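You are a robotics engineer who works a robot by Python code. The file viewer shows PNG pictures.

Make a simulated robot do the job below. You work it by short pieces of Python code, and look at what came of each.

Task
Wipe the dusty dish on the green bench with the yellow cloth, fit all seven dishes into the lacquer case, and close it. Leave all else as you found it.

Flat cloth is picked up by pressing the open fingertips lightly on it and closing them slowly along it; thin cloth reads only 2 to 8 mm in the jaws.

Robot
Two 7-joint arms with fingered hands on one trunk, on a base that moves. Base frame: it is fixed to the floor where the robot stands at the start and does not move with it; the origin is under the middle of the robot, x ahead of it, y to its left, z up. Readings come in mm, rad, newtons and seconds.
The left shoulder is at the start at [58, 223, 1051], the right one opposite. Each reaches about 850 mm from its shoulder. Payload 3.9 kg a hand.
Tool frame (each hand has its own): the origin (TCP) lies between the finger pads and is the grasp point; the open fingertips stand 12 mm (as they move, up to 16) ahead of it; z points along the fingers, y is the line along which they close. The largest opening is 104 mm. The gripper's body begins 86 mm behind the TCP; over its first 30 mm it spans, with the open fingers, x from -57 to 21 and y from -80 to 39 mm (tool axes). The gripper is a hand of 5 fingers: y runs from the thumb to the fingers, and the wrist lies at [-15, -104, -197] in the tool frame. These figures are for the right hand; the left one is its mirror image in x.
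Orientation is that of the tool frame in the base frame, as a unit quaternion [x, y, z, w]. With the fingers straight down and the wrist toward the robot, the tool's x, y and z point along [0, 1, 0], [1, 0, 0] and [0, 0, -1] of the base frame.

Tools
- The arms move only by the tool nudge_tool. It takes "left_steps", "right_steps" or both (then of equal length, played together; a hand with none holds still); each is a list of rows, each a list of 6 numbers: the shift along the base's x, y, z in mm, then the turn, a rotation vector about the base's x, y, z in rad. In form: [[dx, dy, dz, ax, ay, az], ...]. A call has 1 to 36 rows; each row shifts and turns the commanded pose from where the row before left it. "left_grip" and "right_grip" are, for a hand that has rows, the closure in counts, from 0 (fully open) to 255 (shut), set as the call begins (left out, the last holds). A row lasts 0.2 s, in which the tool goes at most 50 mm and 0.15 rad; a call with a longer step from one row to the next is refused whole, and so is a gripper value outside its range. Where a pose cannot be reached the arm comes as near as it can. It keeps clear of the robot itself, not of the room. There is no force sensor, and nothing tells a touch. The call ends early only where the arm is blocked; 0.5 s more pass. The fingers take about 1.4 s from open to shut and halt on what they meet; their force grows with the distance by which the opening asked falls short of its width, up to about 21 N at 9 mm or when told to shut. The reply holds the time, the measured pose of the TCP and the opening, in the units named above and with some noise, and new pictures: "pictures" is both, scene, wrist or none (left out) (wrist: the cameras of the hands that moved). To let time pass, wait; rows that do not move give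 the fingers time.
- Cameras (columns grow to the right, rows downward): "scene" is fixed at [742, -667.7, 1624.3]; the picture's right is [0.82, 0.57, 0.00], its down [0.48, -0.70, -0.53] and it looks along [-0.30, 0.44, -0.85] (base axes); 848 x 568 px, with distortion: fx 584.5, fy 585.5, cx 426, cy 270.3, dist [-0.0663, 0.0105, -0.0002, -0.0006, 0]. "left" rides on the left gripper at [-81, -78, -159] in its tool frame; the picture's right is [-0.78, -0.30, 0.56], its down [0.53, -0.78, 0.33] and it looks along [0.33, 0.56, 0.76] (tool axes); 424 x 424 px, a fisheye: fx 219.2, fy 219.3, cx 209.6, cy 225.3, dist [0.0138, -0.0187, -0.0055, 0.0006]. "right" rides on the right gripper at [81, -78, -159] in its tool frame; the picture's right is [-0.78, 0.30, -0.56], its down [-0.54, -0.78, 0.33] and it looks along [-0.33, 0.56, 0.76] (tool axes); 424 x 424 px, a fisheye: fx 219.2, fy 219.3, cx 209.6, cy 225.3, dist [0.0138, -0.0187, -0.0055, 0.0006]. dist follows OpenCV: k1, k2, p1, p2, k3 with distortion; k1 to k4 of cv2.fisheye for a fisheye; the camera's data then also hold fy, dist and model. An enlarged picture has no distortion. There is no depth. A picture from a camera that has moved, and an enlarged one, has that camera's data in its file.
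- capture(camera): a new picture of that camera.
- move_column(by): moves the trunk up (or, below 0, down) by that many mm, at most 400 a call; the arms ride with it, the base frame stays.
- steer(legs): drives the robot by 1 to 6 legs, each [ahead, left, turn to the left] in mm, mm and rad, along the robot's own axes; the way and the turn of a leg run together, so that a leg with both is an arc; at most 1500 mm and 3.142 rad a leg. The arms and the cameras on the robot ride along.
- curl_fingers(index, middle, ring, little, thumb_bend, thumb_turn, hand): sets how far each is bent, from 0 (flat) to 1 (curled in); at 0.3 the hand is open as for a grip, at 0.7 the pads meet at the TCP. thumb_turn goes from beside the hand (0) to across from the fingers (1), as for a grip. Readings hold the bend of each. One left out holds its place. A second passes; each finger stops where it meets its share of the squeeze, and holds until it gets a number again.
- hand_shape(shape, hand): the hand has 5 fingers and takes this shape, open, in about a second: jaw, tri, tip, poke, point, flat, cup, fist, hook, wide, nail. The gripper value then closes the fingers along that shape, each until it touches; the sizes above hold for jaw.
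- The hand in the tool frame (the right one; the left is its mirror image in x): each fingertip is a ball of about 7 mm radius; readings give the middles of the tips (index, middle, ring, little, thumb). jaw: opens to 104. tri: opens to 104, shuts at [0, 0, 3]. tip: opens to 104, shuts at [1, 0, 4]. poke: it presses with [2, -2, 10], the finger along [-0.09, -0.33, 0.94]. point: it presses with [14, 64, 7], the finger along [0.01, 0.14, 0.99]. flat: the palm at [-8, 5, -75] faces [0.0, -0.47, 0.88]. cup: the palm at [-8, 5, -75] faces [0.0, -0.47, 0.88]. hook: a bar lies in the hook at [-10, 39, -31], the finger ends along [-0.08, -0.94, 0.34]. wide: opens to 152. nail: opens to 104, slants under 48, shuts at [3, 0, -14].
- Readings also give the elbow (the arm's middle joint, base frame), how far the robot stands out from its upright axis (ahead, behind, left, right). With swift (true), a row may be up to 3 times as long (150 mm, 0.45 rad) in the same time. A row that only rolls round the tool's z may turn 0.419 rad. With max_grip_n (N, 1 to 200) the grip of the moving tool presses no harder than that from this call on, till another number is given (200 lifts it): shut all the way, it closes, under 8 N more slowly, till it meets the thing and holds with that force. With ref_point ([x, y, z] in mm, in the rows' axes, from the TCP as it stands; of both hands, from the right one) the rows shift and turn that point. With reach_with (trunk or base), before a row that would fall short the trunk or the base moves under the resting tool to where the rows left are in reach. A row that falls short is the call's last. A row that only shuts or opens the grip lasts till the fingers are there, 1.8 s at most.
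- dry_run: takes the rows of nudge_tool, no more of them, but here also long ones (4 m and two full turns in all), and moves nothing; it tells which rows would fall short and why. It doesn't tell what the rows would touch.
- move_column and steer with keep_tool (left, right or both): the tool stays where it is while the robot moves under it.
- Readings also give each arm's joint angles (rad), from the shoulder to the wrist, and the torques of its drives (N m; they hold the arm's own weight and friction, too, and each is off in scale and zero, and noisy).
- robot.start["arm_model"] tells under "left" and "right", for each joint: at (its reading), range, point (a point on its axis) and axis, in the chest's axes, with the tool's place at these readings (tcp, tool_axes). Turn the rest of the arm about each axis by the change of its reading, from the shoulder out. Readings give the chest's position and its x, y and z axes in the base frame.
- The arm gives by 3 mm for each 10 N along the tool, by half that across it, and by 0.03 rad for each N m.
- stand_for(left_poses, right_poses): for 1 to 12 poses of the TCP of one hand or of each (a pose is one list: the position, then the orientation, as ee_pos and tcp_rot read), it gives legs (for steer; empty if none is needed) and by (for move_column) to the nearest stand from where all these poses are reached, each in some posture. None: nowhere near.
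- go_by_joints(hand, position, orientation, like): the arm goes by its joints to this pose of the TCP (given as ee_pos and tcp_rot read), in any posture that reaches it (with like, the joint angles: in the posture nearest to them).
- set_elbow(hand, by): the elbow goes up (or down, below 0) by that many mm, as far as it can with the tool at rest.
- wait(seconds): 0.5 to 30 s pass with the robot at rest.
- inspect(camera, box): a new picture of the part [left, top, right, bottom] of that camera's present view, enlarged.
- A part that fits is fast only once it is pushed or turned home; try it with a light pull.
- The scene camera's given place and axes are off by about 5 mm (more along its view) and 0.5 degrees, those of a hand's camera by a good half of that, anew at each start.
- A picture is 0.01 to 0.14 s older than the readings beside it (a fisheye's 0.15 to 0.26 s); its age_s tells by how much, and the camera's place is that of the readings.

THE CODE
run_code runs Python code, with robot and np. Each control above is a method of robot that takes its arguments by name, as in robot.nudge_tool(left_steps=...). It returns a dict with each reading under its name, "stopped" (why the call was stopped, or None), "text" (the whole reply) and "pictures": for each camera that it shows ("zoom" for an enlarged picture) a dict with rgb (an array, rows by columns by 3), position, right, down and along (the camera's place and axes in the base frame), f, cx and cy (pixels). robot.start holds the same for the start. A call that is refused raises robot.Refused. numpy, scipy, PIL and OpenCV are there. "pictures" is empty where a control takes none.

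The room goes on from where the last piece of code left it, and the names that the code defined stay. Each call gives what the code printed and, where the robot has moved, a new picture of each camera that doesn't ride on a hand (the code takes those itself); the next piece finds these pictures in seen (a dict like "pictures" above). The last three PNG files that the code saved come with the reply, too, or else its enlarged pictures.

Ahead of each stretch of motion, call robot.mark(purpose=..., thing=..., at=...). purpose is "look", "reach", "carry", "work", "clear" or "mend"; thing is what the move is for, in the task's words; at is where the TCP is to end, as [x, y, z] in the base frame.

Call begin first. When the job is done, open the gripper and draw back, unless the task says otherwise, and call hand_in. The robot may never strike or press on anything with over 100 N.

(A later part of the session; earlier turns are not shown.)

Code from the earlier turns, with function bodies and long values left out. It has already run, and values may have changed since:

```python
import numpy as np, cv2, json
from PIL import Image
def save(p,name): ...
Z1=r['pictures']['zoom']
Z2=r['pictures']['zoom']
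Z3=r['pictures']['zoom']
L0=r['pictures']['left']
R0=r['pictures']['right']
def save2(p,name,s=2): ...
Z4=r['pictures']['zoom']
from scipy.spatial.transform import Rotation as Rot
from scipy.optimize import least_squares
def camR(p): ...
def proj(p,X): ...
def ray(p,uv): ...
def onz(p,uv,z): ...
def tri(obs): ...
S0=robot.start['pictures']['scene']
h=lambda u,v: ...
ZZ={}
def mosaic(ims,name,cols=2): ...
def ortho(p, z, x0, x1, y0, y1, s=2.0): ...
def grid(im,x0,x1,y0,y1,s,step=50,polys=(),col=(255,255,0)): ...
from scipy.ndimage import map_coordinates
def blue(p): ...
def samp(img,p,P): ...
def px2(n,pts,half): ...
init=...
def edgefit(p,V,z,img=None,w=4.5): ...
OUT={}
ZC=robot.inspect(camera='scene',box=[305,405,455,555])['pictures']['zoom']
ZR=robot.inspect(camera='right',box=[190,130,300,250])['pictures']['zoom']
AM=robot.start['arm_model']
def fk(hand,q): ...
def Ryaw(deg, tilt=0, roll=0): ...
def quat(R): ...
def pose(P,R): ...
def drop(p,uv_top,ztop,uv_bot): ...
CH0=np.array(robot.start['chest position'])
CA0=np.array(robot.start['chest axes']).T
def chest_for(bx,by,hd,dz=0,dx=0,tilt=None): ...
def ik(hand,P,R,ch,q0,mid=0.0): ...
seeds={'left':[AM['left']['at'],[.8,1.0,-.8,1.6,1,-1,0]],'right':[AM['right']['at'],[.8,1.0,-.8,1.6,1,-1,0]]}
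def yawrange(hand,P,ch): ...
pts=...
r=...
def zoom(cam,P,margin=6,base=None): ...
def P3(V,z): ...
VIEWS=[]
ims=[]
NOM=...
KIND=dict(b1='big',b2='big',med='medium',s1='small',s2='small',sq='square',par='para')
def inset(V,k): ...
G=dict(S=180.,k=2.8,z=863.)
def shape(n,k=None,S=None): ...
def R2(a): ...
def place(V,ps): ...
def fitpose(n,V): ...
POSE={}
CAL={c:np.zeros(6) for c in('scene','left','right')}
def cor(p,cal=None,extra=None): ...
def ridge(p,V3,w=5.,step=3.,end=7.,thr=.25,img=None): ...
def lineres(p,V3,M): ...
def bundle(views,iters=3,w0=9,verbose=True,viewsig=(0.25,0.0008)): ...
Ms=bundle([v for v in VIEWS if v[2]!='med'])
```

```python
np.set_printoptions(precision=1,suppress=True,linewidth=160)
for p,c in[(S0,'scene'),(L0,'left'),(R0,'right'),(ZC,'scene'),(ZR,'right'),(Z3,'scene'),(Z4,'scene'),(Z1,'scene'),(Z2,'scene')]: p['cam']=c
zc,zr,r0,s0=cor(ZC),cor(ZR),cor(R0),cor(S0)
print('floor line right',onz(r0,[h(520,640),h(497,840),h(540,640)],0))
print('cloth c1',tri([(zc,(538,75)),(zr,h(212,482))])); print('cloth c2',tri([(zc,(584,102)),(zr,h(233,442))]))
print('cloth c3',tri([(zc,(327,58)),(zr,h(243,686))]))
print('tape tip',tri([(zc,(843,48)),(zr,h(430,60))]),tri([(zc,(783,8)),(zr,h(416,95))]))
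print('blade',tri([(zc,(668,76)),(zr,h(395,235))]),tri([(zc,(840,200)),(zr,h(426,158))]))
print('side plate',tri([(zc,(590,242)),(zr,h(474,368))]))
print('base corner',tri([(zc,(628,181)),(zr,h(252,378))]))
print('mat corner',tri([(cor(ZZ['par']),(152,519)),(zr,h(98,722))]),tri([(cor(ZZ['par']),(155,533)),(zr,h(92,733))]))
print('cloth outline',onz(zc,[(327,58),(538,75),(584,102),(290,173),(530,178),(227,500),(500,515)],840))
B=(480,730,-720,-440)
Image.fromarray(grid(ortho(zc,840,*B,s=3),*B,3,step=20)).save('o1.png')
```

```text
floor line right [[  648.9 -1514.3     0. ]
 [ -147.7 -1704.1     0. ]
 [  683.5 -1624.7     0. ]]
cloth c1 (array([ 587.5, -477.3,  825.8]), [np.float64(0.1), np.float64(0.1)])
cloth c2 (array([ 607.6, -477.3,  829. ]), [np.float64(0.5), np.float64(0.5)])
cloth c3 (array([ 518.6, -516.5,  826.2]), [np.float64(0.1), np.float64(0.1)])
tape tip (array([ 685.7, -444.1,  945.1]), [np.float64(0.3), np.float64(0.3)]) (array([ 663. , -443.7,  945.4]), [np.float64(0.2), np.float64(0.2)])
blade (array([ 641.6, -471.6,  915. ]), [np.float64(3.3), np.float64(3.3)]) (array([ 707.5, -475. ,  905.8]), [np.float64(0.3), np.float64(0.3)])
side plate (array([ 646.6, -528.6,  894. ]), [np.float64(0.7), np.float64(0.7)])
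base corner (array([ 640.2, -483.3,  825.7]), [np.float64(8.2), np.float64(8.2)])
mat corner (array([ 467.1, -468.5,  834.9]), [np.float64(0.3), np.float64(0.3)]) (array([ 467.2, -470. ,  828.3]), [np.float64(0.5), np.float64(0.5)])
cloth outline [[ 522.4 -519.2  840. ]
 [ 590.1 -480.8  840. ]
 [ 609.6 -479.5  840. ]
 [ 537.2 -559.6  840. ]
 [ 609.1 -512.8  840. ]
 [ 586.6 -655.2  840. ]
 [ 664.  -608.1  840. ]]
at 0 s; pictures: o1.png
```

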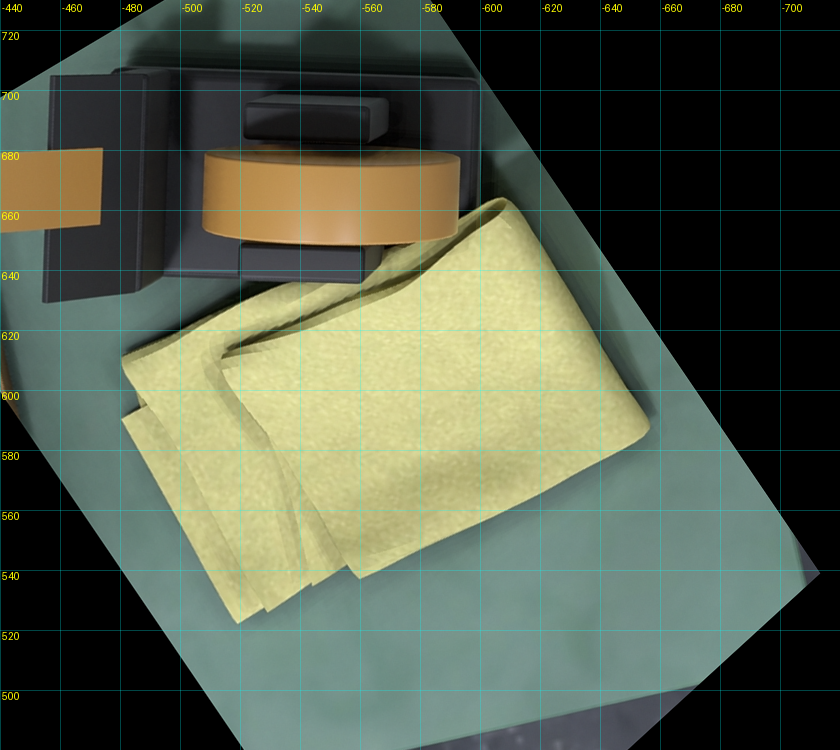

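```python
ST=dict(robot.start)
def upd(r,show=True):
    global ST
    ST.update({k:v for k,v in r.items() if k not in('pictures',)})
    if r.get('stopped'): print('STOPPED',r['stopped'])
    if show: print(r['text'])
    return r
robot.mark(purpose='reach',thing='yellow cloth',at=[592,-583,845])
r=upd(robot.steer(legs=[[60,-205,0]]))
r=upd(robot.hand_shape(shape='tri',hand='right'),False)
print(r['right_bend'],r['right_fingertips'],r['right_grip_width'])
VID=[0]
def look(cam,names,z=None,keep=True):
    base=robot.capture(camera=cam)['pictures'][cam]; base['cam']=cam; VID[0]+=1; out={}
    for n in names:
        P=P3(place(shape(n),POSE[n]),z or G['z']); uv=proj(base,P)
        if cam!='scene':
            c=(P-base['position']); ang=np.degrees(np.arccos((c@base['along'])/np.linalg.norm(c,axis=1)))
            if ang.min()>55 or ang.max()>66: continue
        p=zoom(cam,P,base=base)
        if p is None: continue
        out[n]=p
        if keep: VIEWS.append((cam,VID[0],n,p))
    return base,out
L1,o1=look('left',list(KIND)); R1,o2=look('right',list(KIND)); print(o1.keys(),o2.keys())
mosaic([cv2.resize(np.asarray(p['rgb']).astype(np.uint8),None,fx=2,fy=2) for p in(L1,R1)],'m1.png')
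```

```text
time_s: 2.4
left_ee_pos: [562.3, -250.2, 987.8]
left_tcp_rot: [0.707, 0.707, -0.001, -0.001]
left_grip_width: 103.7
left_shape: jaw
left_bend: [0.3, 0.3, 0.3, 0.3, 0.3, 0.97]
left_fingertips: [[-6.3, 57.3, 3.1], [10.4, 58.8, 4.3], [27.2, 60.2, 0.3], [43.2, 57.1, -18.8], [-0.5, -58.9, 2.0]]
left_joint angles: [1.667, 0.094, -1.054, 1.716, 0.852, -1.993, 1.267]
left_joint torques: [16.86, -0.39, 3.17, 1.33, -0.76, 0.21, 0.05]
left_elbow: [448.4, 30.2, 1038.0]
right_ee_pos: [381.9, -620.6, 1021.2]
right_tcp_rot: [0.708, 0.706, -0.001, -0.001]
right_grip_width: 103.9
right_shape: jaw
right_bend: [0.3, 0.3, 0.3, 0.3, 0.3, 0.97]
right_fingertips: [[5.4, 57.2, 3.2], [-11.0, 59.3, 4.6], [-28.1, 59.4, -0.3], [-42.8, 57.2, -19.0], [0.1, -59.1, 2.4]]
right_joint angles: [0.979, 2.288, -0.52, 2.248, 2.035, -0.949, 0.271]
right_joint torques: [0.6, 8.71, 4.82, -3.37, -0.25, 0.78, 0.04]
right_elbow: [-22.8, -682.7, 1207.5]
trunk travel left (down, up): [-175.0, 216.0]
robot x, y, heading: [58.5, -207.2, -0.002]
stands out: [578.0, 424.0, 300.0, 552.0]
chest position: [80.5, -207.8, 1057.4]
chest axes: [[0.9859, -0.0012, -0.1671], [0.0014, 1.0, 0.0016], [0.1671, -0.0018, 0.9859]]
[0.31, 0.3, 0.92, 0.92, 0.3, 0.97] [[7.5, 57.5, 2.9], [-9.0, 58.9, 3.4], [-25.7, -8.2, -51.0], [-37.1, -8.6, -55.0], [0.1, -59.1, 2.4]] 101.9
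dict_keys(['b1', 'b2', 'med', 's1', 's2', 'sq', 'par']) dict_keys(['b2', 's1', 's2', 'par'])
at 3 s; pictures: scene, m1.png
```

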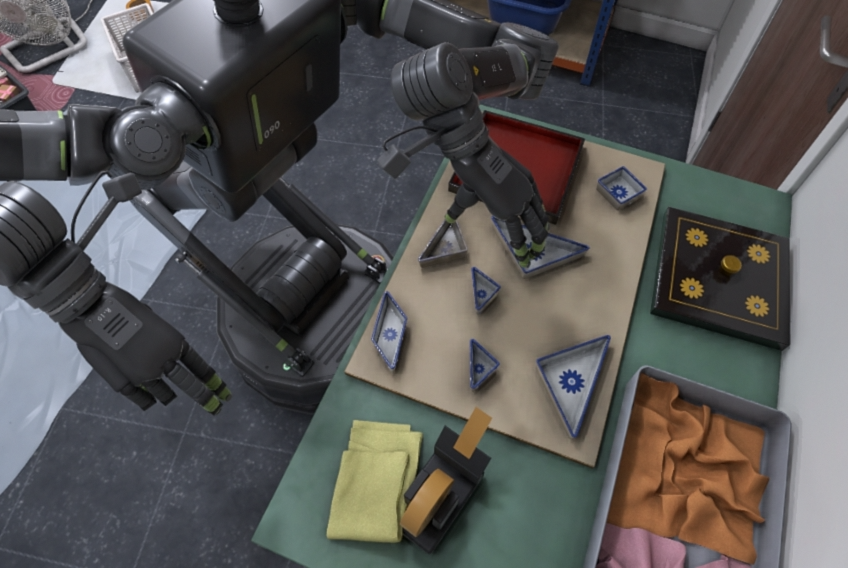

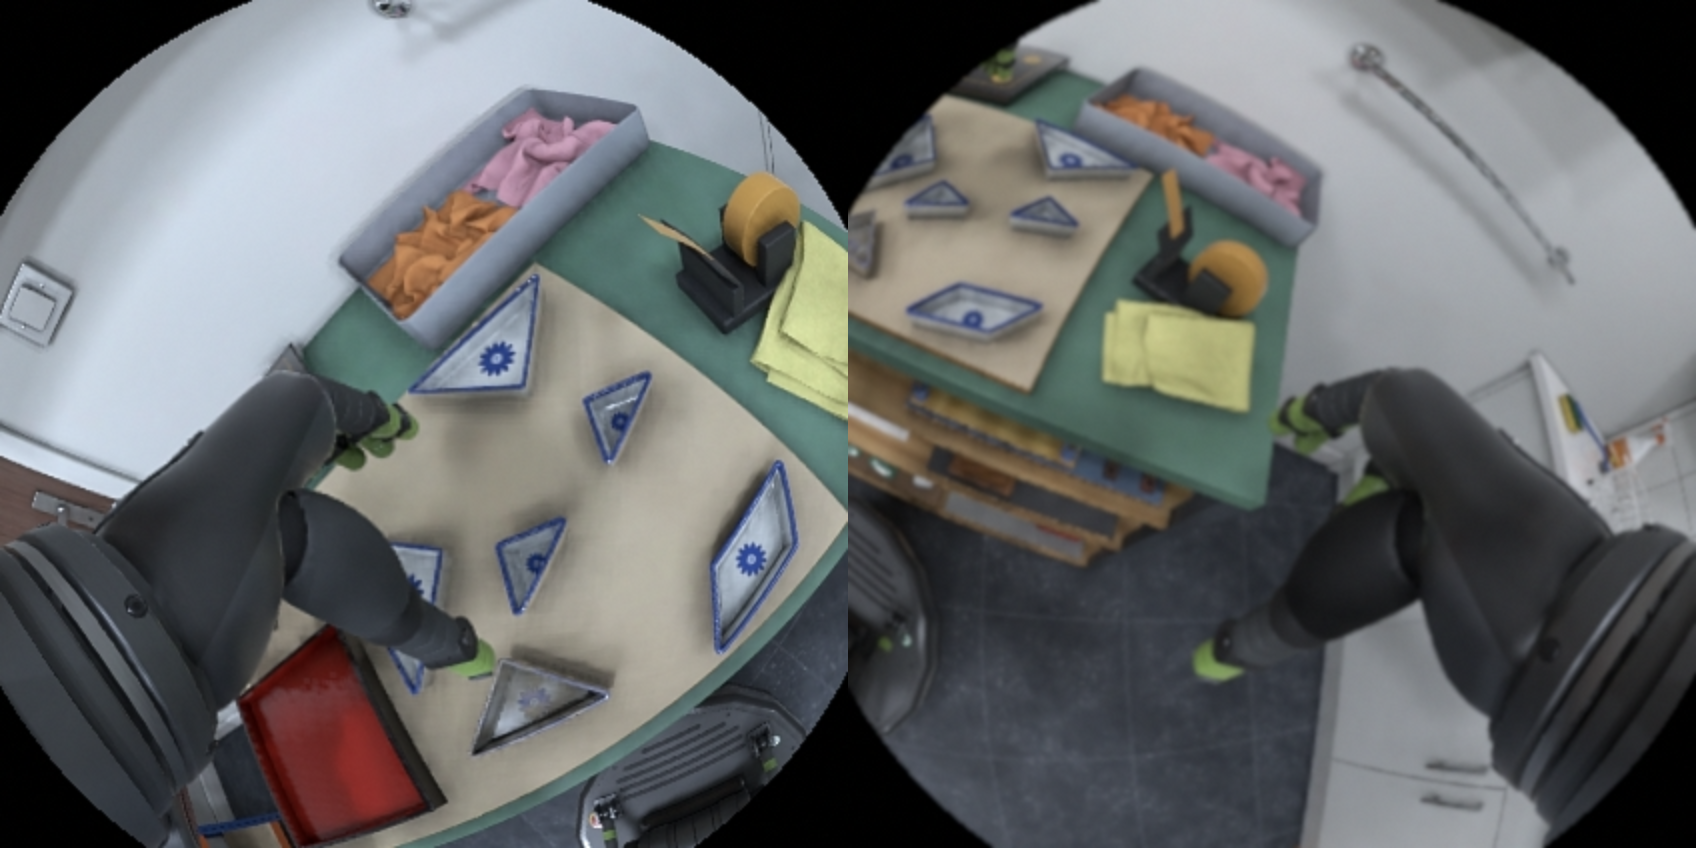

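```python
np.set_printoptions(precision=2,suppress=True,linewidth=160)
Ms=bundle([v for v in VIEWS if v[2]!='med'],iters=2,w0=6)
def cur(hand): return np.array(ST[hand+'_ee_pos'],float), Rot.from_quat(ST[hand+'_tcp_rot']).as_matrix()
CMD={hd:cur(hd) for hd in('left','right')}
def seg(P0,R0_,P1,R1_,n):
    rv=Rot.from_matrix(R1_@R0_.T).as_rotvec(); return [np.r_[(np.array(P1)-P0)/n,rv/n] for i in range(n)]
def plan(hand,wps,v=40.,w=.13,n=None,ease=True,start=None,blend=25.):
    """rows along a rounded polyline through the waypoints (P,R), eased at both ends"""
    P0,R0_=start or CMD[hand]; Ps=[np.array(P0,float)];Rs=[R0_]
    for P,R in wps: Ps.append(np.array(P,float)); Rs.append(Rs[-1] if R is None else R)
    Pd=[Ps[0]];Rd=[Rs[0]];T=[0.]
    for i in range(1,len(Ps)):
        rv=Rot.from_matrix(Rs[i]@Rs[i-1].T).as_rotvec(); d=max(np.linalg.norm(Ps[i]-Ps[i-1])/v,np.linalg.norm(rv)/w,1e-3); t0=T[-1]
        for s in np.linspace(0,1,41)[1:]:
            Pd.append(Ps[i-1]+s*(Ps[i]-Ps[i-1])); Rd.append(Rot.from_rotvec(rv*s).as_matrix()@Rs[i-1]); T.append(t0+d*s)
    T=np.array(T); Pd=np.array(Pd)
    if n is None: n=max(1,int(np.ceil(T[-1]+(1.0 if ease and T[-1]>1.5 else 0))))
    wt=np.ones(n)
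    if ease and n>=3: wt[0]=.6; wt[-1]=.45
    ts=np.r_[0,np.cumsum(wt)/wt.sum()]*T[-1]
    from scipy.spatial.transform import Slerp
    Rr=Slerp(T,Rot.from_matrix(np.array(Rd)))(np.clip(ts,0,T[-1])); Pp=np.stack([np.interp(ts,T,Pd[:,j]) for j in range(3)],1)
    rows=[np.r_[Pp[i+1]-Pp[i],(Rr[i+1]*Rr[i].inv()).as_rotvec()].tolist() for i in range(n)]
    return rows
def commit(hand,rows):
    P,R=CMD[hand]
    for r in rows: P=P+np.array(r[:3]); R=Rot.from_rotvec(r[3:]).as_matrix()@R
    CMD[hand]=(P,R)
def rep(hand):
    P,R=cur(hand); Pc,Rc=CMD[hand]
    print(hand,'t',ST['time_s'],'pos',P,'err',P-Pc,'rot err mrad',Rot.from_matrix(R@Rc.T).as_rotvec()*1000,'yaw %.1f'%np.degrees(np.arctan2(R[1,1],R[0,1])),'open',ST[hand+'_grip_width'],'elbow',ST[hand+'_elbow'])
    print('   tips',ST[hand+'_fingertips'],'q',ST[hand+'_joint angles'],'tau',ST[hand+'_joint torques'])
def go(left=None,right=None,**kw):
    if left is not None: kw['left_steps']=left
    if right is not None: kw['right_steps']=right
    r=upd(robot.nudge_tool(**kw),False)
    for hd,rows in(('left',left),('right',right)):
        if rows is not None:
            commit(hd,rows)
            if r.get('stopped'): CMD[hd]=cur(hd)
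            rep(hd)
    extra=[l for l in r['text'].split('\n') if not l.startswith(('left_','right_','time_s','trunk travel','robot x','stands out','chest '))]
    if extra: print(extra)
    return r
def dry(left=None,right=None):
    kw={}
    if left is not None: kw['left_steps']=left
    if right is not None: kw['right_steps']=right
    print(robot.dry_run(**kw)['text'])
RC=Ryaw(-62)
rr=plan('right',[([585,-583,925],RC)],n=12)
RP=Ryaw(-80,tilt=0)
print(Ryaw(0,tilt=15))
TIPL=np.array([-14,64,7.])
A=np.array([450,-166,858.])
rl=plan('left',[(A+[0,0,70]-RP@TIPL,RP)],n=12)
dry(rl,rr)
```

```text
{'S': np.float64(180.20768180776815), 'k': np.float64(2.505440115597431), 'z': np.float64(857.0956103661734)} sd [0.53 0.07 1.76] pose sd [1.57 1.43 0.  ]
scene [-0.35 -0.19 -1.43] [ 4.04 -4.11 -3.38]
left [-1.34  0.2  -0.85] [-2.79 -1.13  1.13]
right [0.08 0.85 2.83] [ 3.65 -1.07  5.36]
b1 [ 592.73 -135.22] -167.6
b2 [ 745.68 -300.78] 98.6
par [ 487.52 -386.38] -67.7
s1 [ 564.27 -250.62] -52.9
s2 [ 625.35 -358.13] -57.4
sq [657.43  59.55] -113.6
[('s', 0, 'par', 63, 0.16), ('s', 0, 's1', 43, 0.09), ('s', 0, 's2', 47, 0.09), ('s', 0, 'sq', 39, 0.08), ('s', 0, 'b1', 90, 0.04), ('s', 0, 'b2', 122, 0.1), ('l', 0, 's1', 36, 0.05), ('l', 0, 's2', 33, 0.15), ('l', 0, 'b1', 91, 0.05), ('l', 0, 'b2', 63, 0.06), ('l', 0, 'sq', 19, 0.08), ('r', 0, 'par', 67, 0.11), ('r', 0, 's1', 36, 0.08), ('r', 0, 's2', 40, 0.07), ('r', 0, 'b1', 118, 0.09), ('r', 0, 'b2', 75, 0.09), ('r', 0, 'sq', 41, 0.3), ('l', 1, 'b1', 46, 0.12), ('l', 1, 'b2', 72, 0.03), ('l', 1, 's1', 45, 0.14), ('l', 1, 's2', 34, 0.1), ('l', 1, 'sq', 0, None), ('l', 1, 'par', 78, 0.19), ('r', 2, 'b2', 67, 0.1), ('r', 2, 's1', 37, 0.17), ('r', 2, 's2', 42, 0.24), ('r', 2, 'par', 56, 0.16)]
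{('left', 0): ([-0.15, 0.13, -0.23], [0.2, 0.1, -0.5]), ('left', 1): ([0.13, -0.13, 0.22], [-0.3, -0.2, 0.6]), ('right', 0): ([0.17, -0.04, 0.16], [0.4, -1.1, -0.3]), ('right', 2): ([-0.17, 0.05, -0.14], [-0.1, 1.0, 0.7])}
[[ 0.    0.97 -0.26]
 [ 1.    0.    0.  ]
 [ 0.   -0.26 -0.97]]
every row is in reach
left fingertips at the last pose, as now bent (base frame): [[457.0, -158.0, 933.0], [474.0, -156.0, 932.0], [491.0, -154.0, 936.0], [505.0, -148.0, 955.0], [442.0, -41.0, 934.0]]
right fingertips at the last pose, as now bent (base frame): [[620.0, -628.0, 923.0], [605.0, -637.0, 922.0], [560.0, -586.0, 977.0], [549.0, -590.0, 981.0], [558.0, -529.0, 924.0]]
at 3 s; pictures: scene
```

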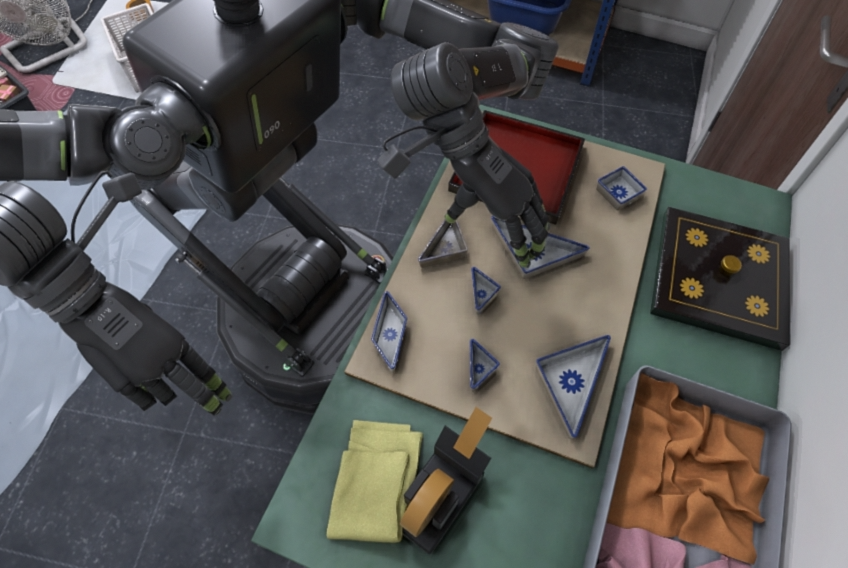

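```python
robot.mark(purpose='reach',thing='yellow cloth',at=[594,-586,845])
r=upd(robot.hand_shape(shape='point',hand='left'),False); print(r['left_bend'],r['left_fingertips'])
rr=plan('right',[([594,-586,905],RC)],n=12)
rl=plan('left',[(A+[0,0,60]-RP@TIPL,RP)],n=12)
r=go(rl,rr,right_grip=105)
L2,o1=look('left',list(KIND)); R2_,o2=look('right',list(KIND)); print(o1.keys(),o2.keys())
def up2(p): return cv2.resize(np.asarray(p['rgb']).astype(np.uint8),None,fx=2,fy=2,interpolation=cv2.INTER_CUBIC)
mosaic([up2(L2),up2(R2_)],'m1.png')
```

```text
[0.25, 0.98, 0.98, 0.96, 0.97, 0.61] [[-13.7, 67.6, -2.5], [9.7, -7.9, -55.0], [24.8, -10.2, -58.5], [38.8, -11.4, -61.1], [-17.9, 33.8, -26.9]]
left t 8.6 pos [451.  -99.3 927.2] err [-1.67  1.24  2.2 ] rot err mrad [-5.98 -0.52  3.71] yaw -79.8 open 0.0 elbow [335.7, 252.8, 981.6]
   tips [[-14.2, 63.3, 0.0], [10.0, -7.4, -57.7], [24.6, -10.6, -61.5], [36.2, -9.5, -66.0], [-17.9, 31.4, -27.0]] q [1.377, 0.848, -0.862, 2.152, 1.703, -1.414, -0.147] tau [13.37, 1.41, 3.75, 0.51, 0.18, 0.55, 0.08]
right t 8.6 pos [ 592.8 -582.3  905.4] err [-1.2  3.7  0.4] rot err mrad [ 4.36 -0.97  4.17] yaw -61.8 open 60.7 elbow [292.3, -638.9, 1229.1]
   tips [[9.3, 37.6, 3.6], [-8.9, 38.1, 4.5], [-24.8, -7.3, -56.0], [-36.8, -8.3, -60.6], [-0.3, -38.2, 3.7]] q [-0.536, 2.412, 0.503, 1.813, 1.454, -1.264, 1.948] tau [14.27, 6.38, 5.0, -2.67, -0.65, -0.31, 0.04]
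["left joints allow a turn about the tool's z of: [2.967, -3.491]", "right joints allow a turn about the tool's z of: [1.396, -3.665]"]
dict_keys(['b1', 'b2', 'med', 's1', 's2', 'sq', 'par']) dict_keys([])
at 9 s; pictures: scene, m1.png
```

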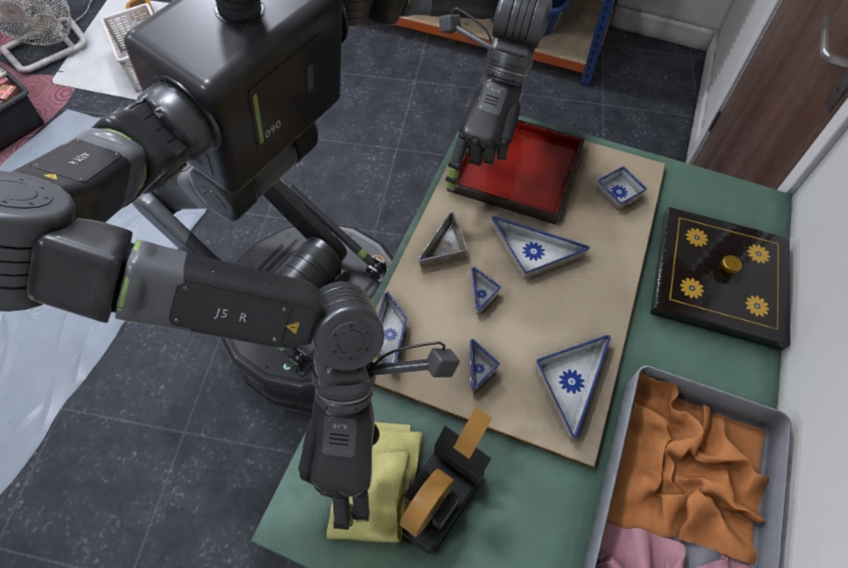

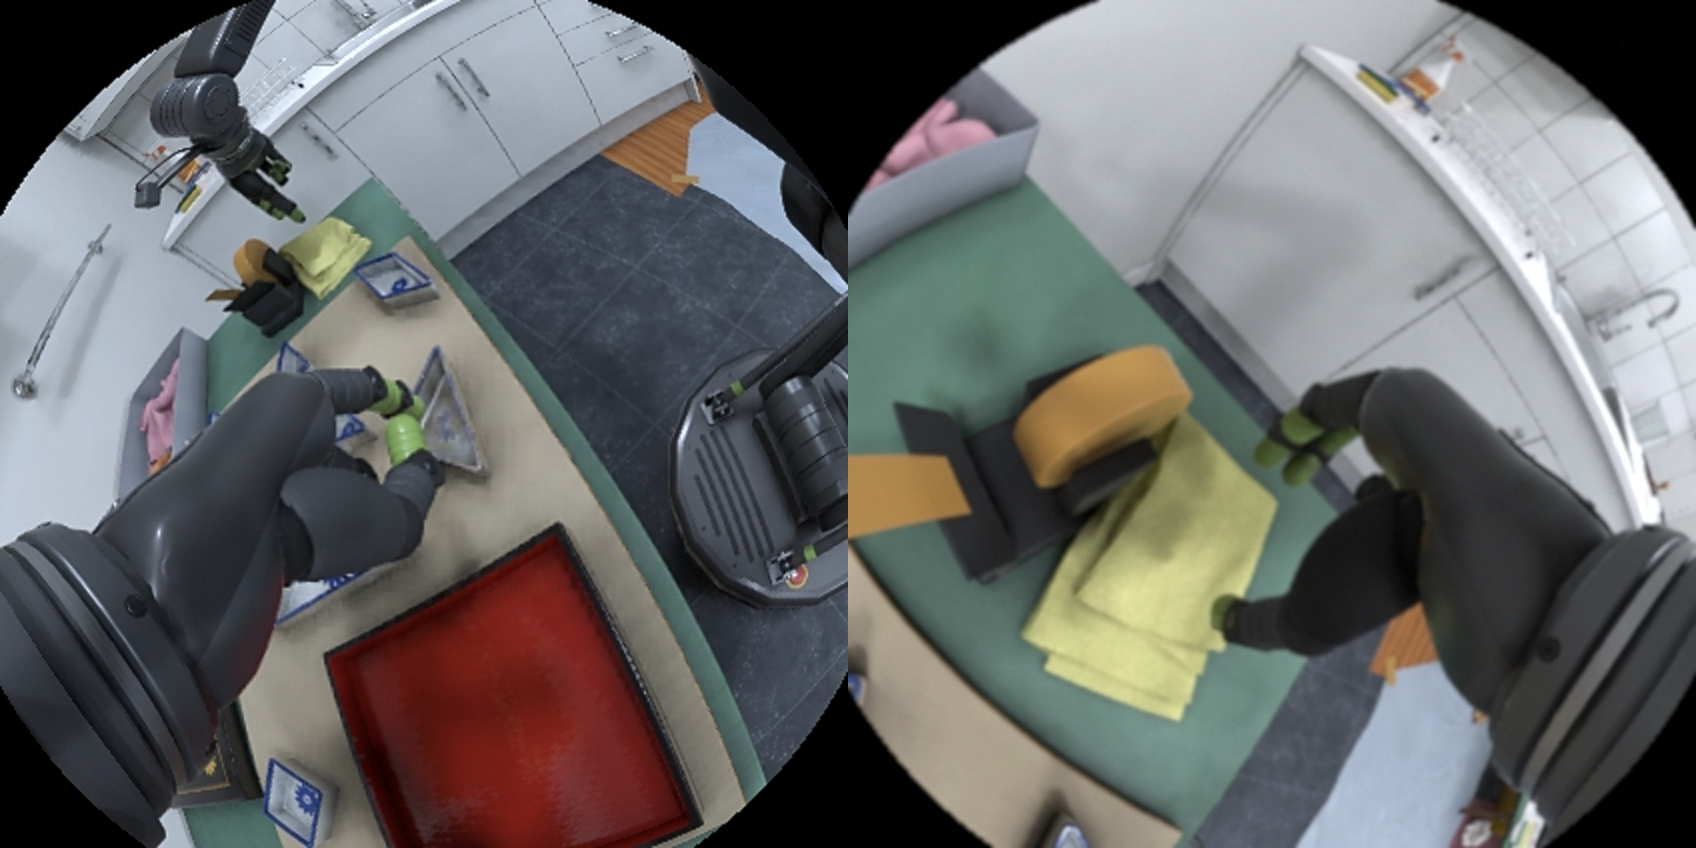

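```python
Ms=bundle([v for v in VIEWS if v[2]!='med'],iters=2,w0=6)
zc=cor(ZC); r2=cor(R2_); l2=cor(L2); R1['cam']='right'; r1=cor(R1); zr=cor(ZR); L1['cam']='left'; l1=cor(L1)
h2=lambda u,v:h(u-848,v)
print('c1',tri([(zc,(538,75)),(zr,h(212,482)),(r2,h2(1043,670))]))
print('c3',tri([(zc,(327,58)),(zr,h(243,686)),(r2,h2(1181,719))]))
print('top corner',tri([(zc,(290,173)),(r2,h2(1224,649))]),tri([(zc,(530,178)),(r2,h2(1077,594))]))
print('fold corner',tri([(zc,(227,500)),(r2,h2(1277,502)),(r1,h2(1249,409))]))
print('bench corner',tri([(cor(S0),(252,539)),(r1,h2(1265,497)),(l2,h(373,177))]))
print('mat corner',tri([(cor(ZZ['par']),(152,519)),(zr,h(98,722)),(l2,h(409,237))]))
zl=zoom('left',np.array([[520,-480,830],[660,-610,830],[590,-655,830],[520,-520,830.]]),base=L2); save2(zl,'c1.png')
zm=zoom('left',P3(place(shape('med'),POSE['med']),857),margin=15,base=L2); save2(zm,'c2.png')
```

```text
{'S': np.float64(180.0397041407587), 'k': np.float64(2.480106509958049), 'z': np.float64(857.1609080255263)} sd [0.51 0.07 1.67] pose sd [0.39 0.33 0.  ]
scene [-0.59 -0.48 -0.11] [ 3.61 -5.16 -3.26]
left [-2.29  0.51 -0.1 ] [-1.87 -2.23  0.61]
right [-0.56  0.06  2.77] [ 3.82 -0.41  5.38]
b1 [ 592.77 -134.26] -167.6
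b2 [ 745.49 -299.75] 98.5
par [ 487.65 -385.3 ] -67.6
s1 [ 564.32 -249.6 ] -52.9
s2 [ 625.3  -357.03] -57.4
sq [657.51  60.52] -113.6
[('s', 0, 'par', 66, 0.12), ('s', 0, 's1', 44, 0.07), ('s', 0, 's2', 44, 0.08), ('s', 0, 'sq', 39, 0.08), ('s', 0, 'b1', 88, 0.04), ('s', 0, 'b2', 122, 0.07), ('l', 0, 's1', 35, 0.04), ('l', 0, 's2', 35, 0.14), ('l', 0, 'b1', 89, 0.04), ('l', 0, 'b2', 64, 0.05), ('l', 0, 'sq', 19, 0.05), ('r', 0, 'par', 65, 0.13), ('r', 0, 's1', 35, 0.06), ('r', 0, 's2', 40, 0.04), ('r', 0, 'b1', 118, 0.09), ('r', 0, 'b2', 75, 0.09), ('r', 0, 'sq', 41, 0.33), ('l', 1, 'b1', 47, 0.09), ('l', 1, 'b2', 72, 0.02), ('l', 1, 's1', 45, 0.11), ('l', 1, 's2', 34, 0.08), ('l', 1, 'sq', 0, None), ('l', 1, 'par', 78, 0.2), ('r', 2, 'b2', 67, 0.1), ('r', 2, 's1', 37, 0.18), ('r', 2, 's2', 42, 0.25), ('r', 2, 'par', 57, 0.17), ('l', 3, 'b1', 26, 0.07), ('l', 3, 'b2', 14, 0.41), ('l', 3, 's1', 11, 0.07), ('l', 3, 's2', 22, 0.14), ('l', 3, 'sq', 30, 0.06), ('l', 3, 'par', 68, 0.16)]
{('left', 0): ([-0.24, 0.1, -0.35], [-0.4, 0.1, -0.4]), ('left', 1): ([0.08, -0.17, 0.15], [-0.5, 0.1, 0.6]), ('left', 3): ([0.12, 0.07, 0.2], [0.7, -0.4, -0.1]), ('right', 0): ([0.19, -0.03, 0.16], [0.4, -1.2, -0.4]), ('right', 2): ([-0.2, 0.03, -0.14], [-0.1, 1.1, 0.8])}
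c1 (array([ 588.53, -476.45,  824.15]), [np.float64(0.9), np.float64(0.3), np.float64(1.1)])
c3 (array([ 519.42, -516.91,  824.68]), [np.float64(0.6), np.float64(0.7), np.float64(1.1)])
top corner (array([ 538.85, -560.07,  839.75]), [np.float64(1.0), np.float64(1.0)]) (array([ 610.99, -512.87,  840.44]), [np.float64(0.9), np.float64(0.9)])
fold corner (array([ 585.75, -654.72,  832.35]), [np.float64(0.8), np.float64(1.4), np.float64(1.0)])
bench corner (array([ 507.58, -711.33,  824.81]), [np.float64(1.3), np.float64(4.5), np.float64(4.0)])
mat corner (array([ 467.51, -467.93,  832.73]), [np.float64(0.6), np.float64(0.7), np.float64(0.6)])
at 9 s; pictures: c1.png, c2.png
```

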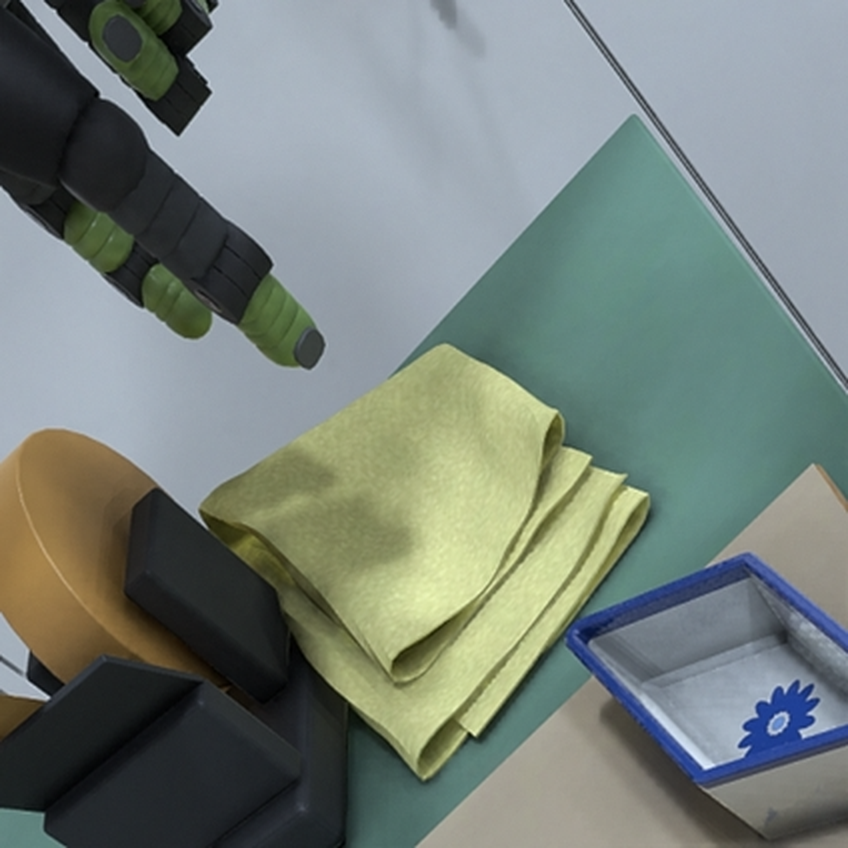

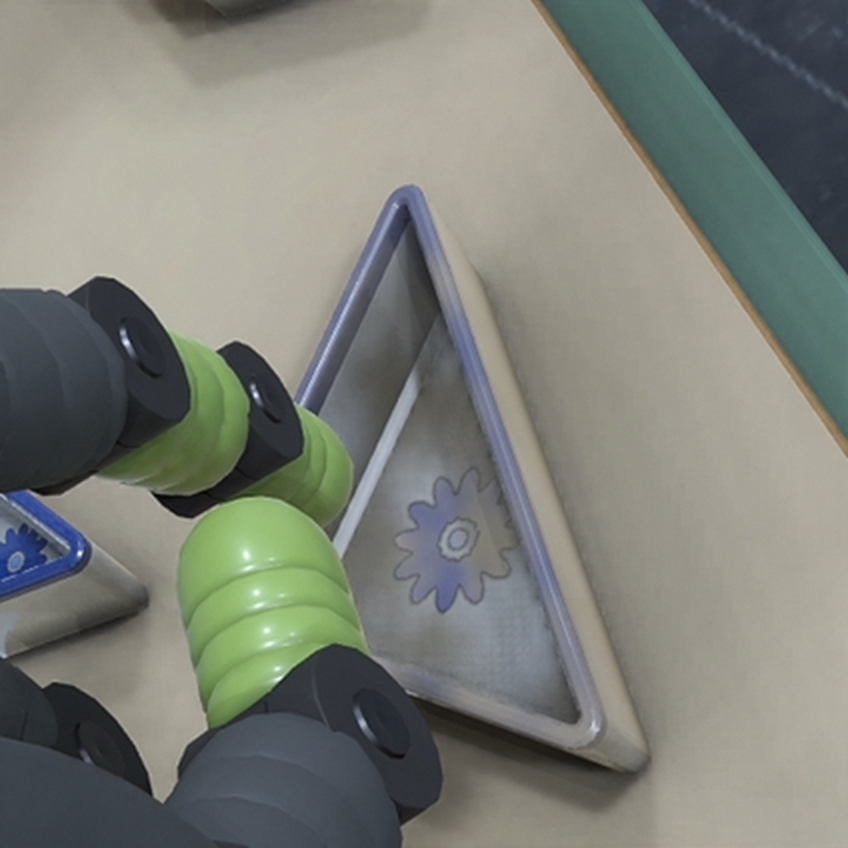

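```python
zz=cor(ZZ['med']); V0=onz(zz,proj(ZZ['med'],P3(init['med'],863)),G['z'])[:,:2]
V,W=edgefit(zz,V0,G['z']); e,POSE['med']=fitpose('med',V); print(V,e,POSE['med'])
def sync(hand): CMD[hand]=cur(hand)
sync('right')
r=go(right=plan('right',[([594,-586,842],RC)],v=22))
R3=robot.capture(camera='right')['pictures']['right']; L3=robot.capture(camera='left')['pictures']['left']
CB=np.array([[520,-480,830],[660,-610,830],[590,-655,830],[520,-520,830.],[590,-590,900]])
zl=zoom('left',CB,base=L3); mosaic([up2(R3),up2(zl)],'m1.png')
```

```text
[[ 443.82 -147.87]
 [ 453.69 -271.11]
 [ 510.15 -203.99]] 0.7454957644254705 [ 469.02 -207.67   -1.49]
right t 9.8 pos [ 595.7 -586.6  842.4] err [ 1.7 -0.6  0.4] rot err mrad [-4.36  0.97 -4.07] yaw -62.2 open 60.7 elbow [313.7, -653.7, 1187.7]
   tips [[9.3, 37.6, 3.6], [-8.9, 38.1, 4.5], [-24.8, -7.3, -56.0], [-36.8, -8.3, -60.6], [-0.3, -38.2, 3.7]] q [-0.735, 2.347, 0.588, 1.817, 1.286, -1.276, 2.053] tau [14.46, 6.43, 4.99, -2.13, -0.56, -0.41, 0.09]
["right joints allow a turn about the tool's z of: [1.571, -3.665]"]
at 10 s; pictures: scene, m1.png
```

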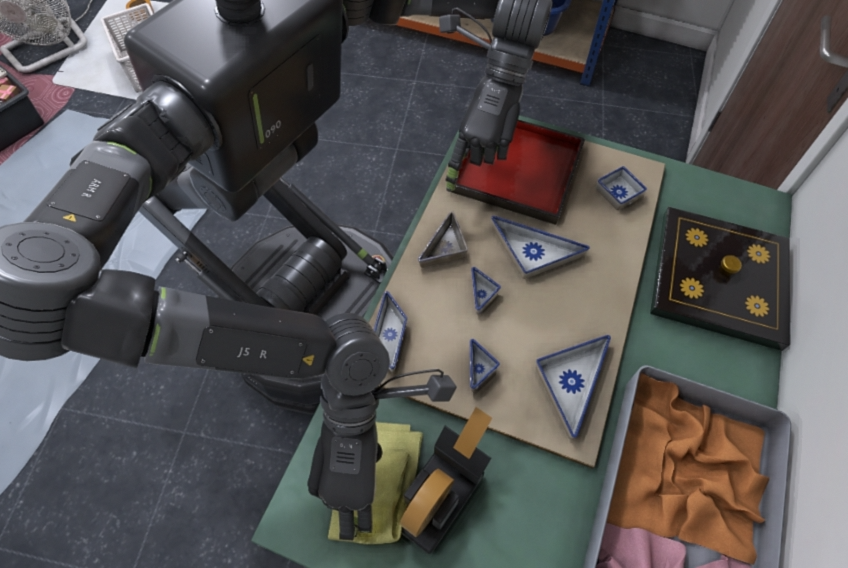

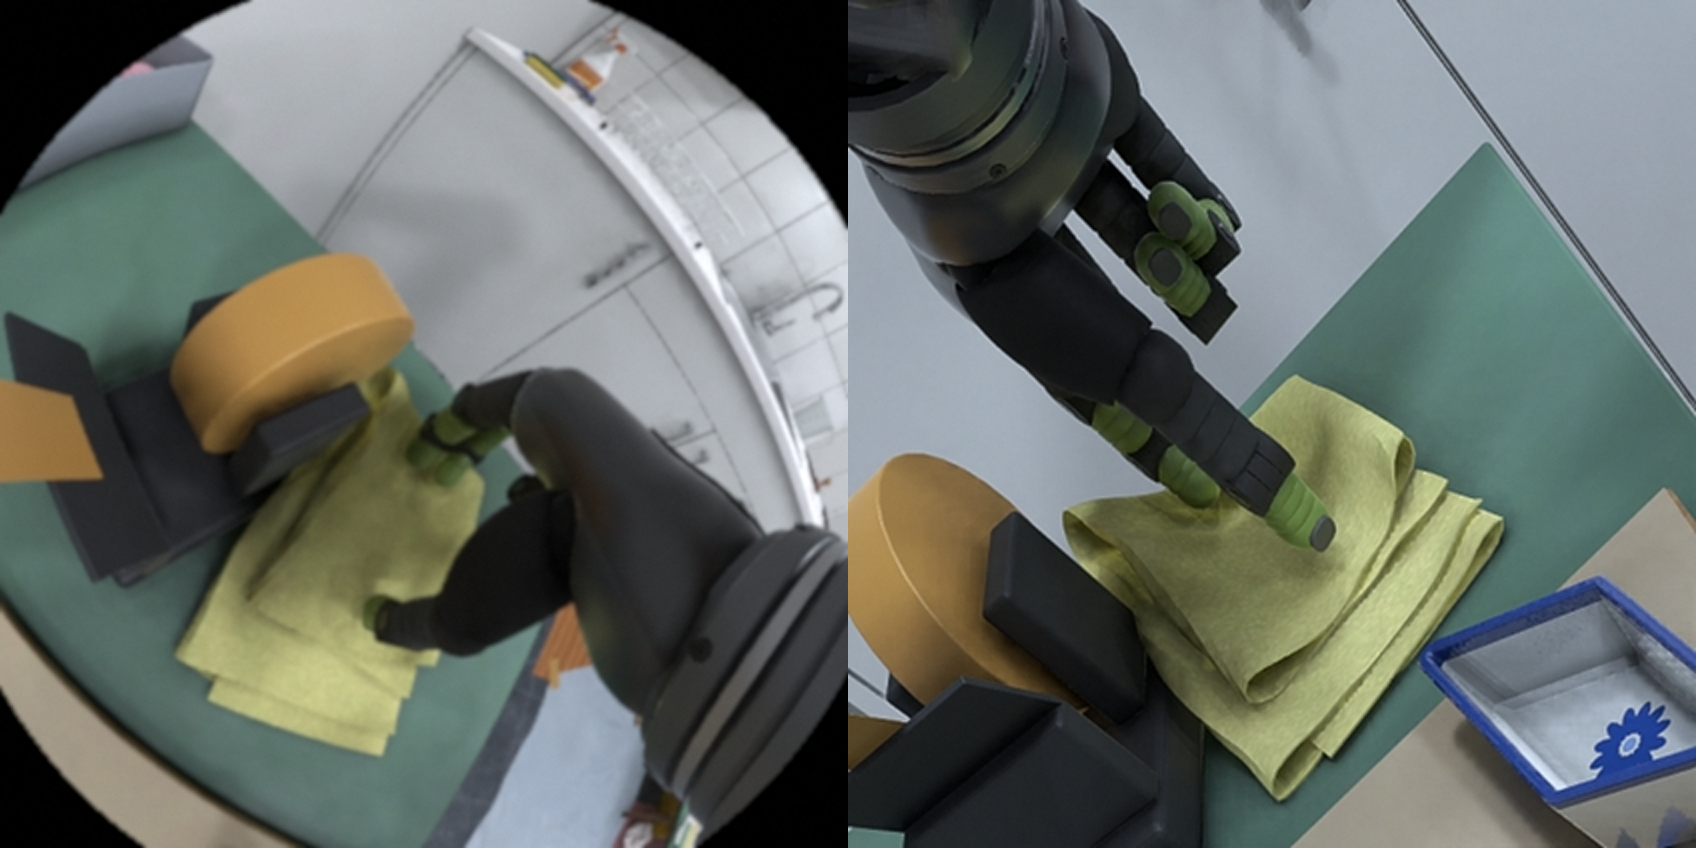

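```python
r=go(right=[[0,0,-4,0,0,0]])
Z=[0,0,0,0,0,0]
r=go(right=[Z],right_grip=255,max_grip_n=7)
R3=robot.capture(camera='right')['pictures']['right']; L3=robot.capture(camera='left')['pictures']['left']
zl=zoom('left',CB,base=L3); mosaic([up2(R3),up2(zl)],'m1.png')
```

```text
right t 10.5 pos [ 595.1 -586.7  838.5] err [ 1.1 -0.7  0.5] rot err mrad [-4.36  0.97 -4.07] yaw -62.2 open 60.7 elbow [314.7, -652.6, 1182.5]
   tips [[9.3, 37.6, 3.6], [-8.9, 38.1, 4.5], [-24.8, -7.3, -56.0], [-36.8, -8.3, -60.6], [-0.3, -38.2, 3.7]] q [-0.744, 2.349, 0.586, 1.815, 1.279, -1.271, 2.059] tau [14.2, 5.64, 4.95, -2.19, -0.72, -0.24, 0.08]
["right joints allow a turn about the tool's z of: [1.571, -1.222]"]
right t 13.3 pos [ 595.2 -586.8  838.4] err [ 1.2 -0.8  0.4] rot err mrad [-4.36  0.97 -4.07] yaw -62.2 open 0.1 elbow [314.7, -652.6, 1182.5]
   tips [[9.6, 1.3, 4.6], [-8.9, 1.6, 5.1], [-24.8, -7.3, -56.0], [-36.8, -8.3, -60.6], [0.2, -6.9, 3.7]] q [-0.744, 2.349, 0.586, 1.815, 1.279, -1.269, 2.059] tau [14.67, 6.03, 5.19, -1.91, -0.68, -0.32, 0.07]
["right joints allow a turn about the tool's z of: [1.571, -1.222]"]
at 15 s; pictures: scene, m1.png
```

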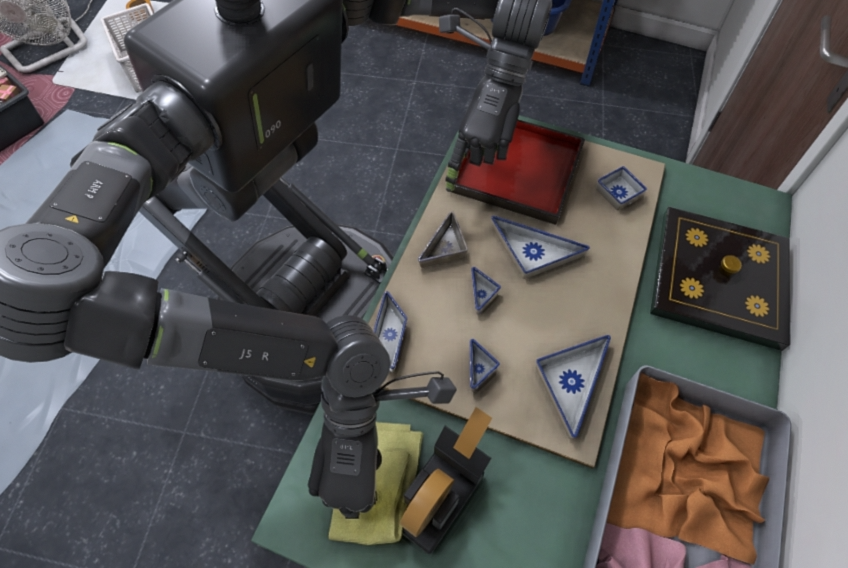

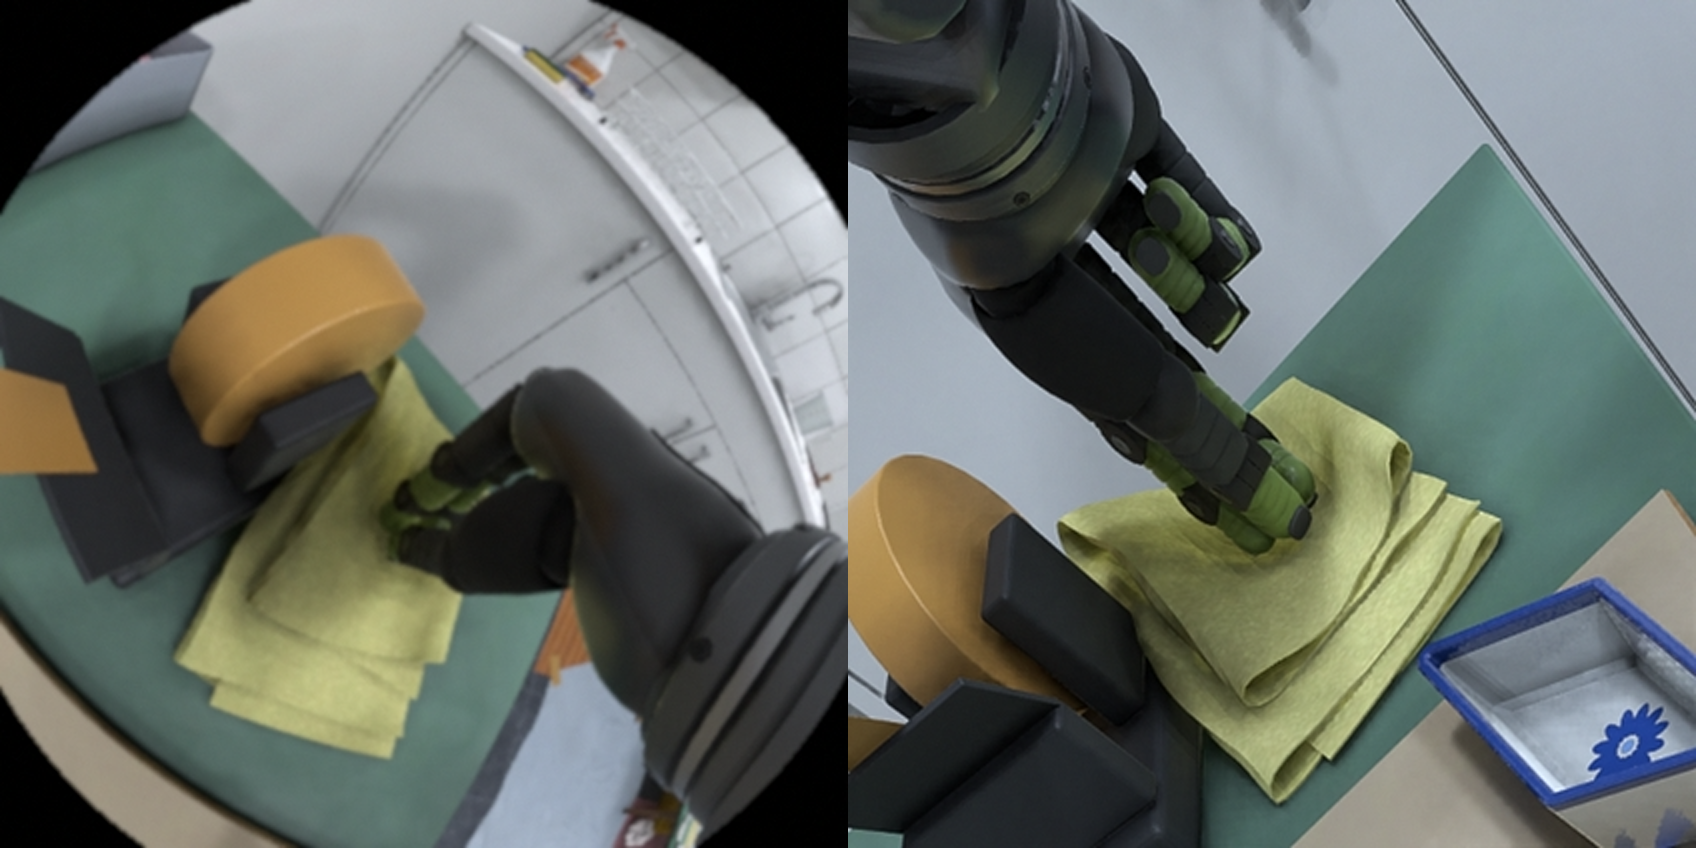

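```python
robot.mark(purpose='mend',thing='yellow cloth',at=[594,-586,833])
r=go(right=[Z],right_grip=95,max_grip_n=200)
r=go(right=[[0,0,-4,0,0,0]])
```

```text
right t 17.1 pos [ 595.2 -586.8  838.4] err [ 1.2 -0.8  0.4] rot err mrad [-4.36  0.97 -4.07] yaw -62.2 open 65.4 elbow [314.7, -652.6, 1182.5]
   tips [[8.6, 39.0, 4.1], [-8.8, 38.9, 3.8], [-24.8, -7.3, -56.0], [-36.9, -8.0, -62.5], [-0.2, -41.2, 3.5]] q [-0.744, 2.349, 0.586, 1.815, 1.279, -1.269, 2.059] tau [14.69, 6.21, 5.19, -1.96, -0.69, -0.33, 0.06]
["right joints allow a turn about the tool's z of: [1.571, -1.222]"]
right t 17.7 pos [ 594.7 -587.4  834.8] err [ 0.7 -1.4  0.8] rot err mrad [-3.88 -0.97 -7.95] yaw -62.5 open 65.6 elbow [319.2, -654.2, 1179.8]
   tips [[8.6, 39.0, 4.1], [-8.9, 40.4, 4.0], [-24.8, -7.3, -56.0], [-36.9, -8.0, -62.5], [-0.2, -41.2, 3.5]] q [-0.75, 2.351, 0.585, 1.815, 1.274, -1.265, 2.068] tau [14.6, 6.16, 5.1, -1.72, -0.55, -0.37, 0.12]
["right joints allow a turn about the tool's z of: [1.571, -1.222]"]
at 18 s; pictures: scene
```

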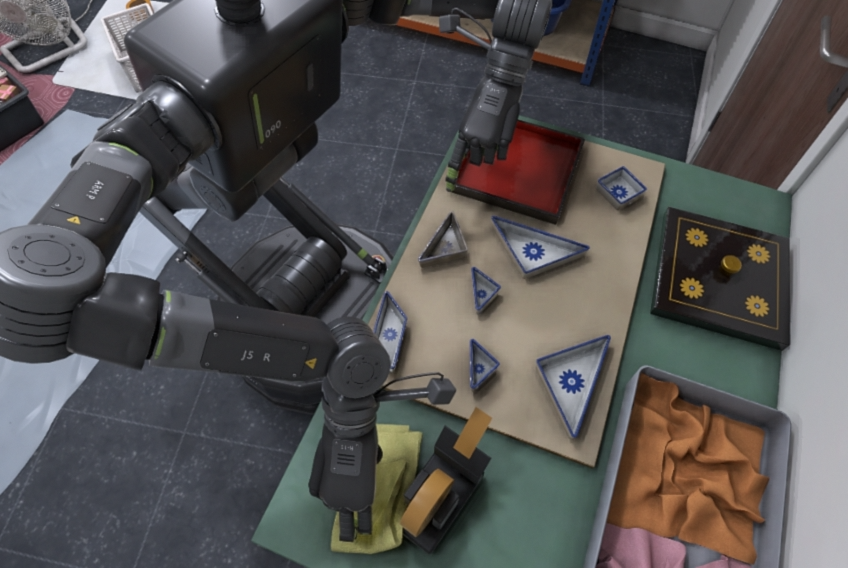

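```python
r=go(right=[[0,0,-3,0,0,0]])
R3=robot.capture(camera='right')['pictures']['right']; L3=robot.capture(camera='left')['pictures']['left']
zl=zoom('left',CB,base=L3); mosaic([up2(R3),up2(zl)],'m1.png')
```

```text
right t 18.4 pos [ 593.9 -586.7  833.2] err [-0.1 -0.7  2.2] rot err mrad [-7.28 -3.88 -6.01] yaw -62.3 open 66.0 elbow [316.1, -655.5, 1183.0]
   tips [[9.2, 40.1, 3.9], [-9.2, 40.4, 3.8], [-24.8, -7.3, -56.0], [-36.9, -8.0, -62.5], [-0.2, -41.2, 3.5]] q [-0.756, 2.353, 0.585, 1.817, 1.269, -1.264, 2.075] tau [13.08, 5.71, 4.12, -1.36, -0.27, -0.2, 0.05]
["right joints allow a turn about the tool's z of: [1.571, -1.222]"]
at 18 s; pictures: scene, m1.png
```

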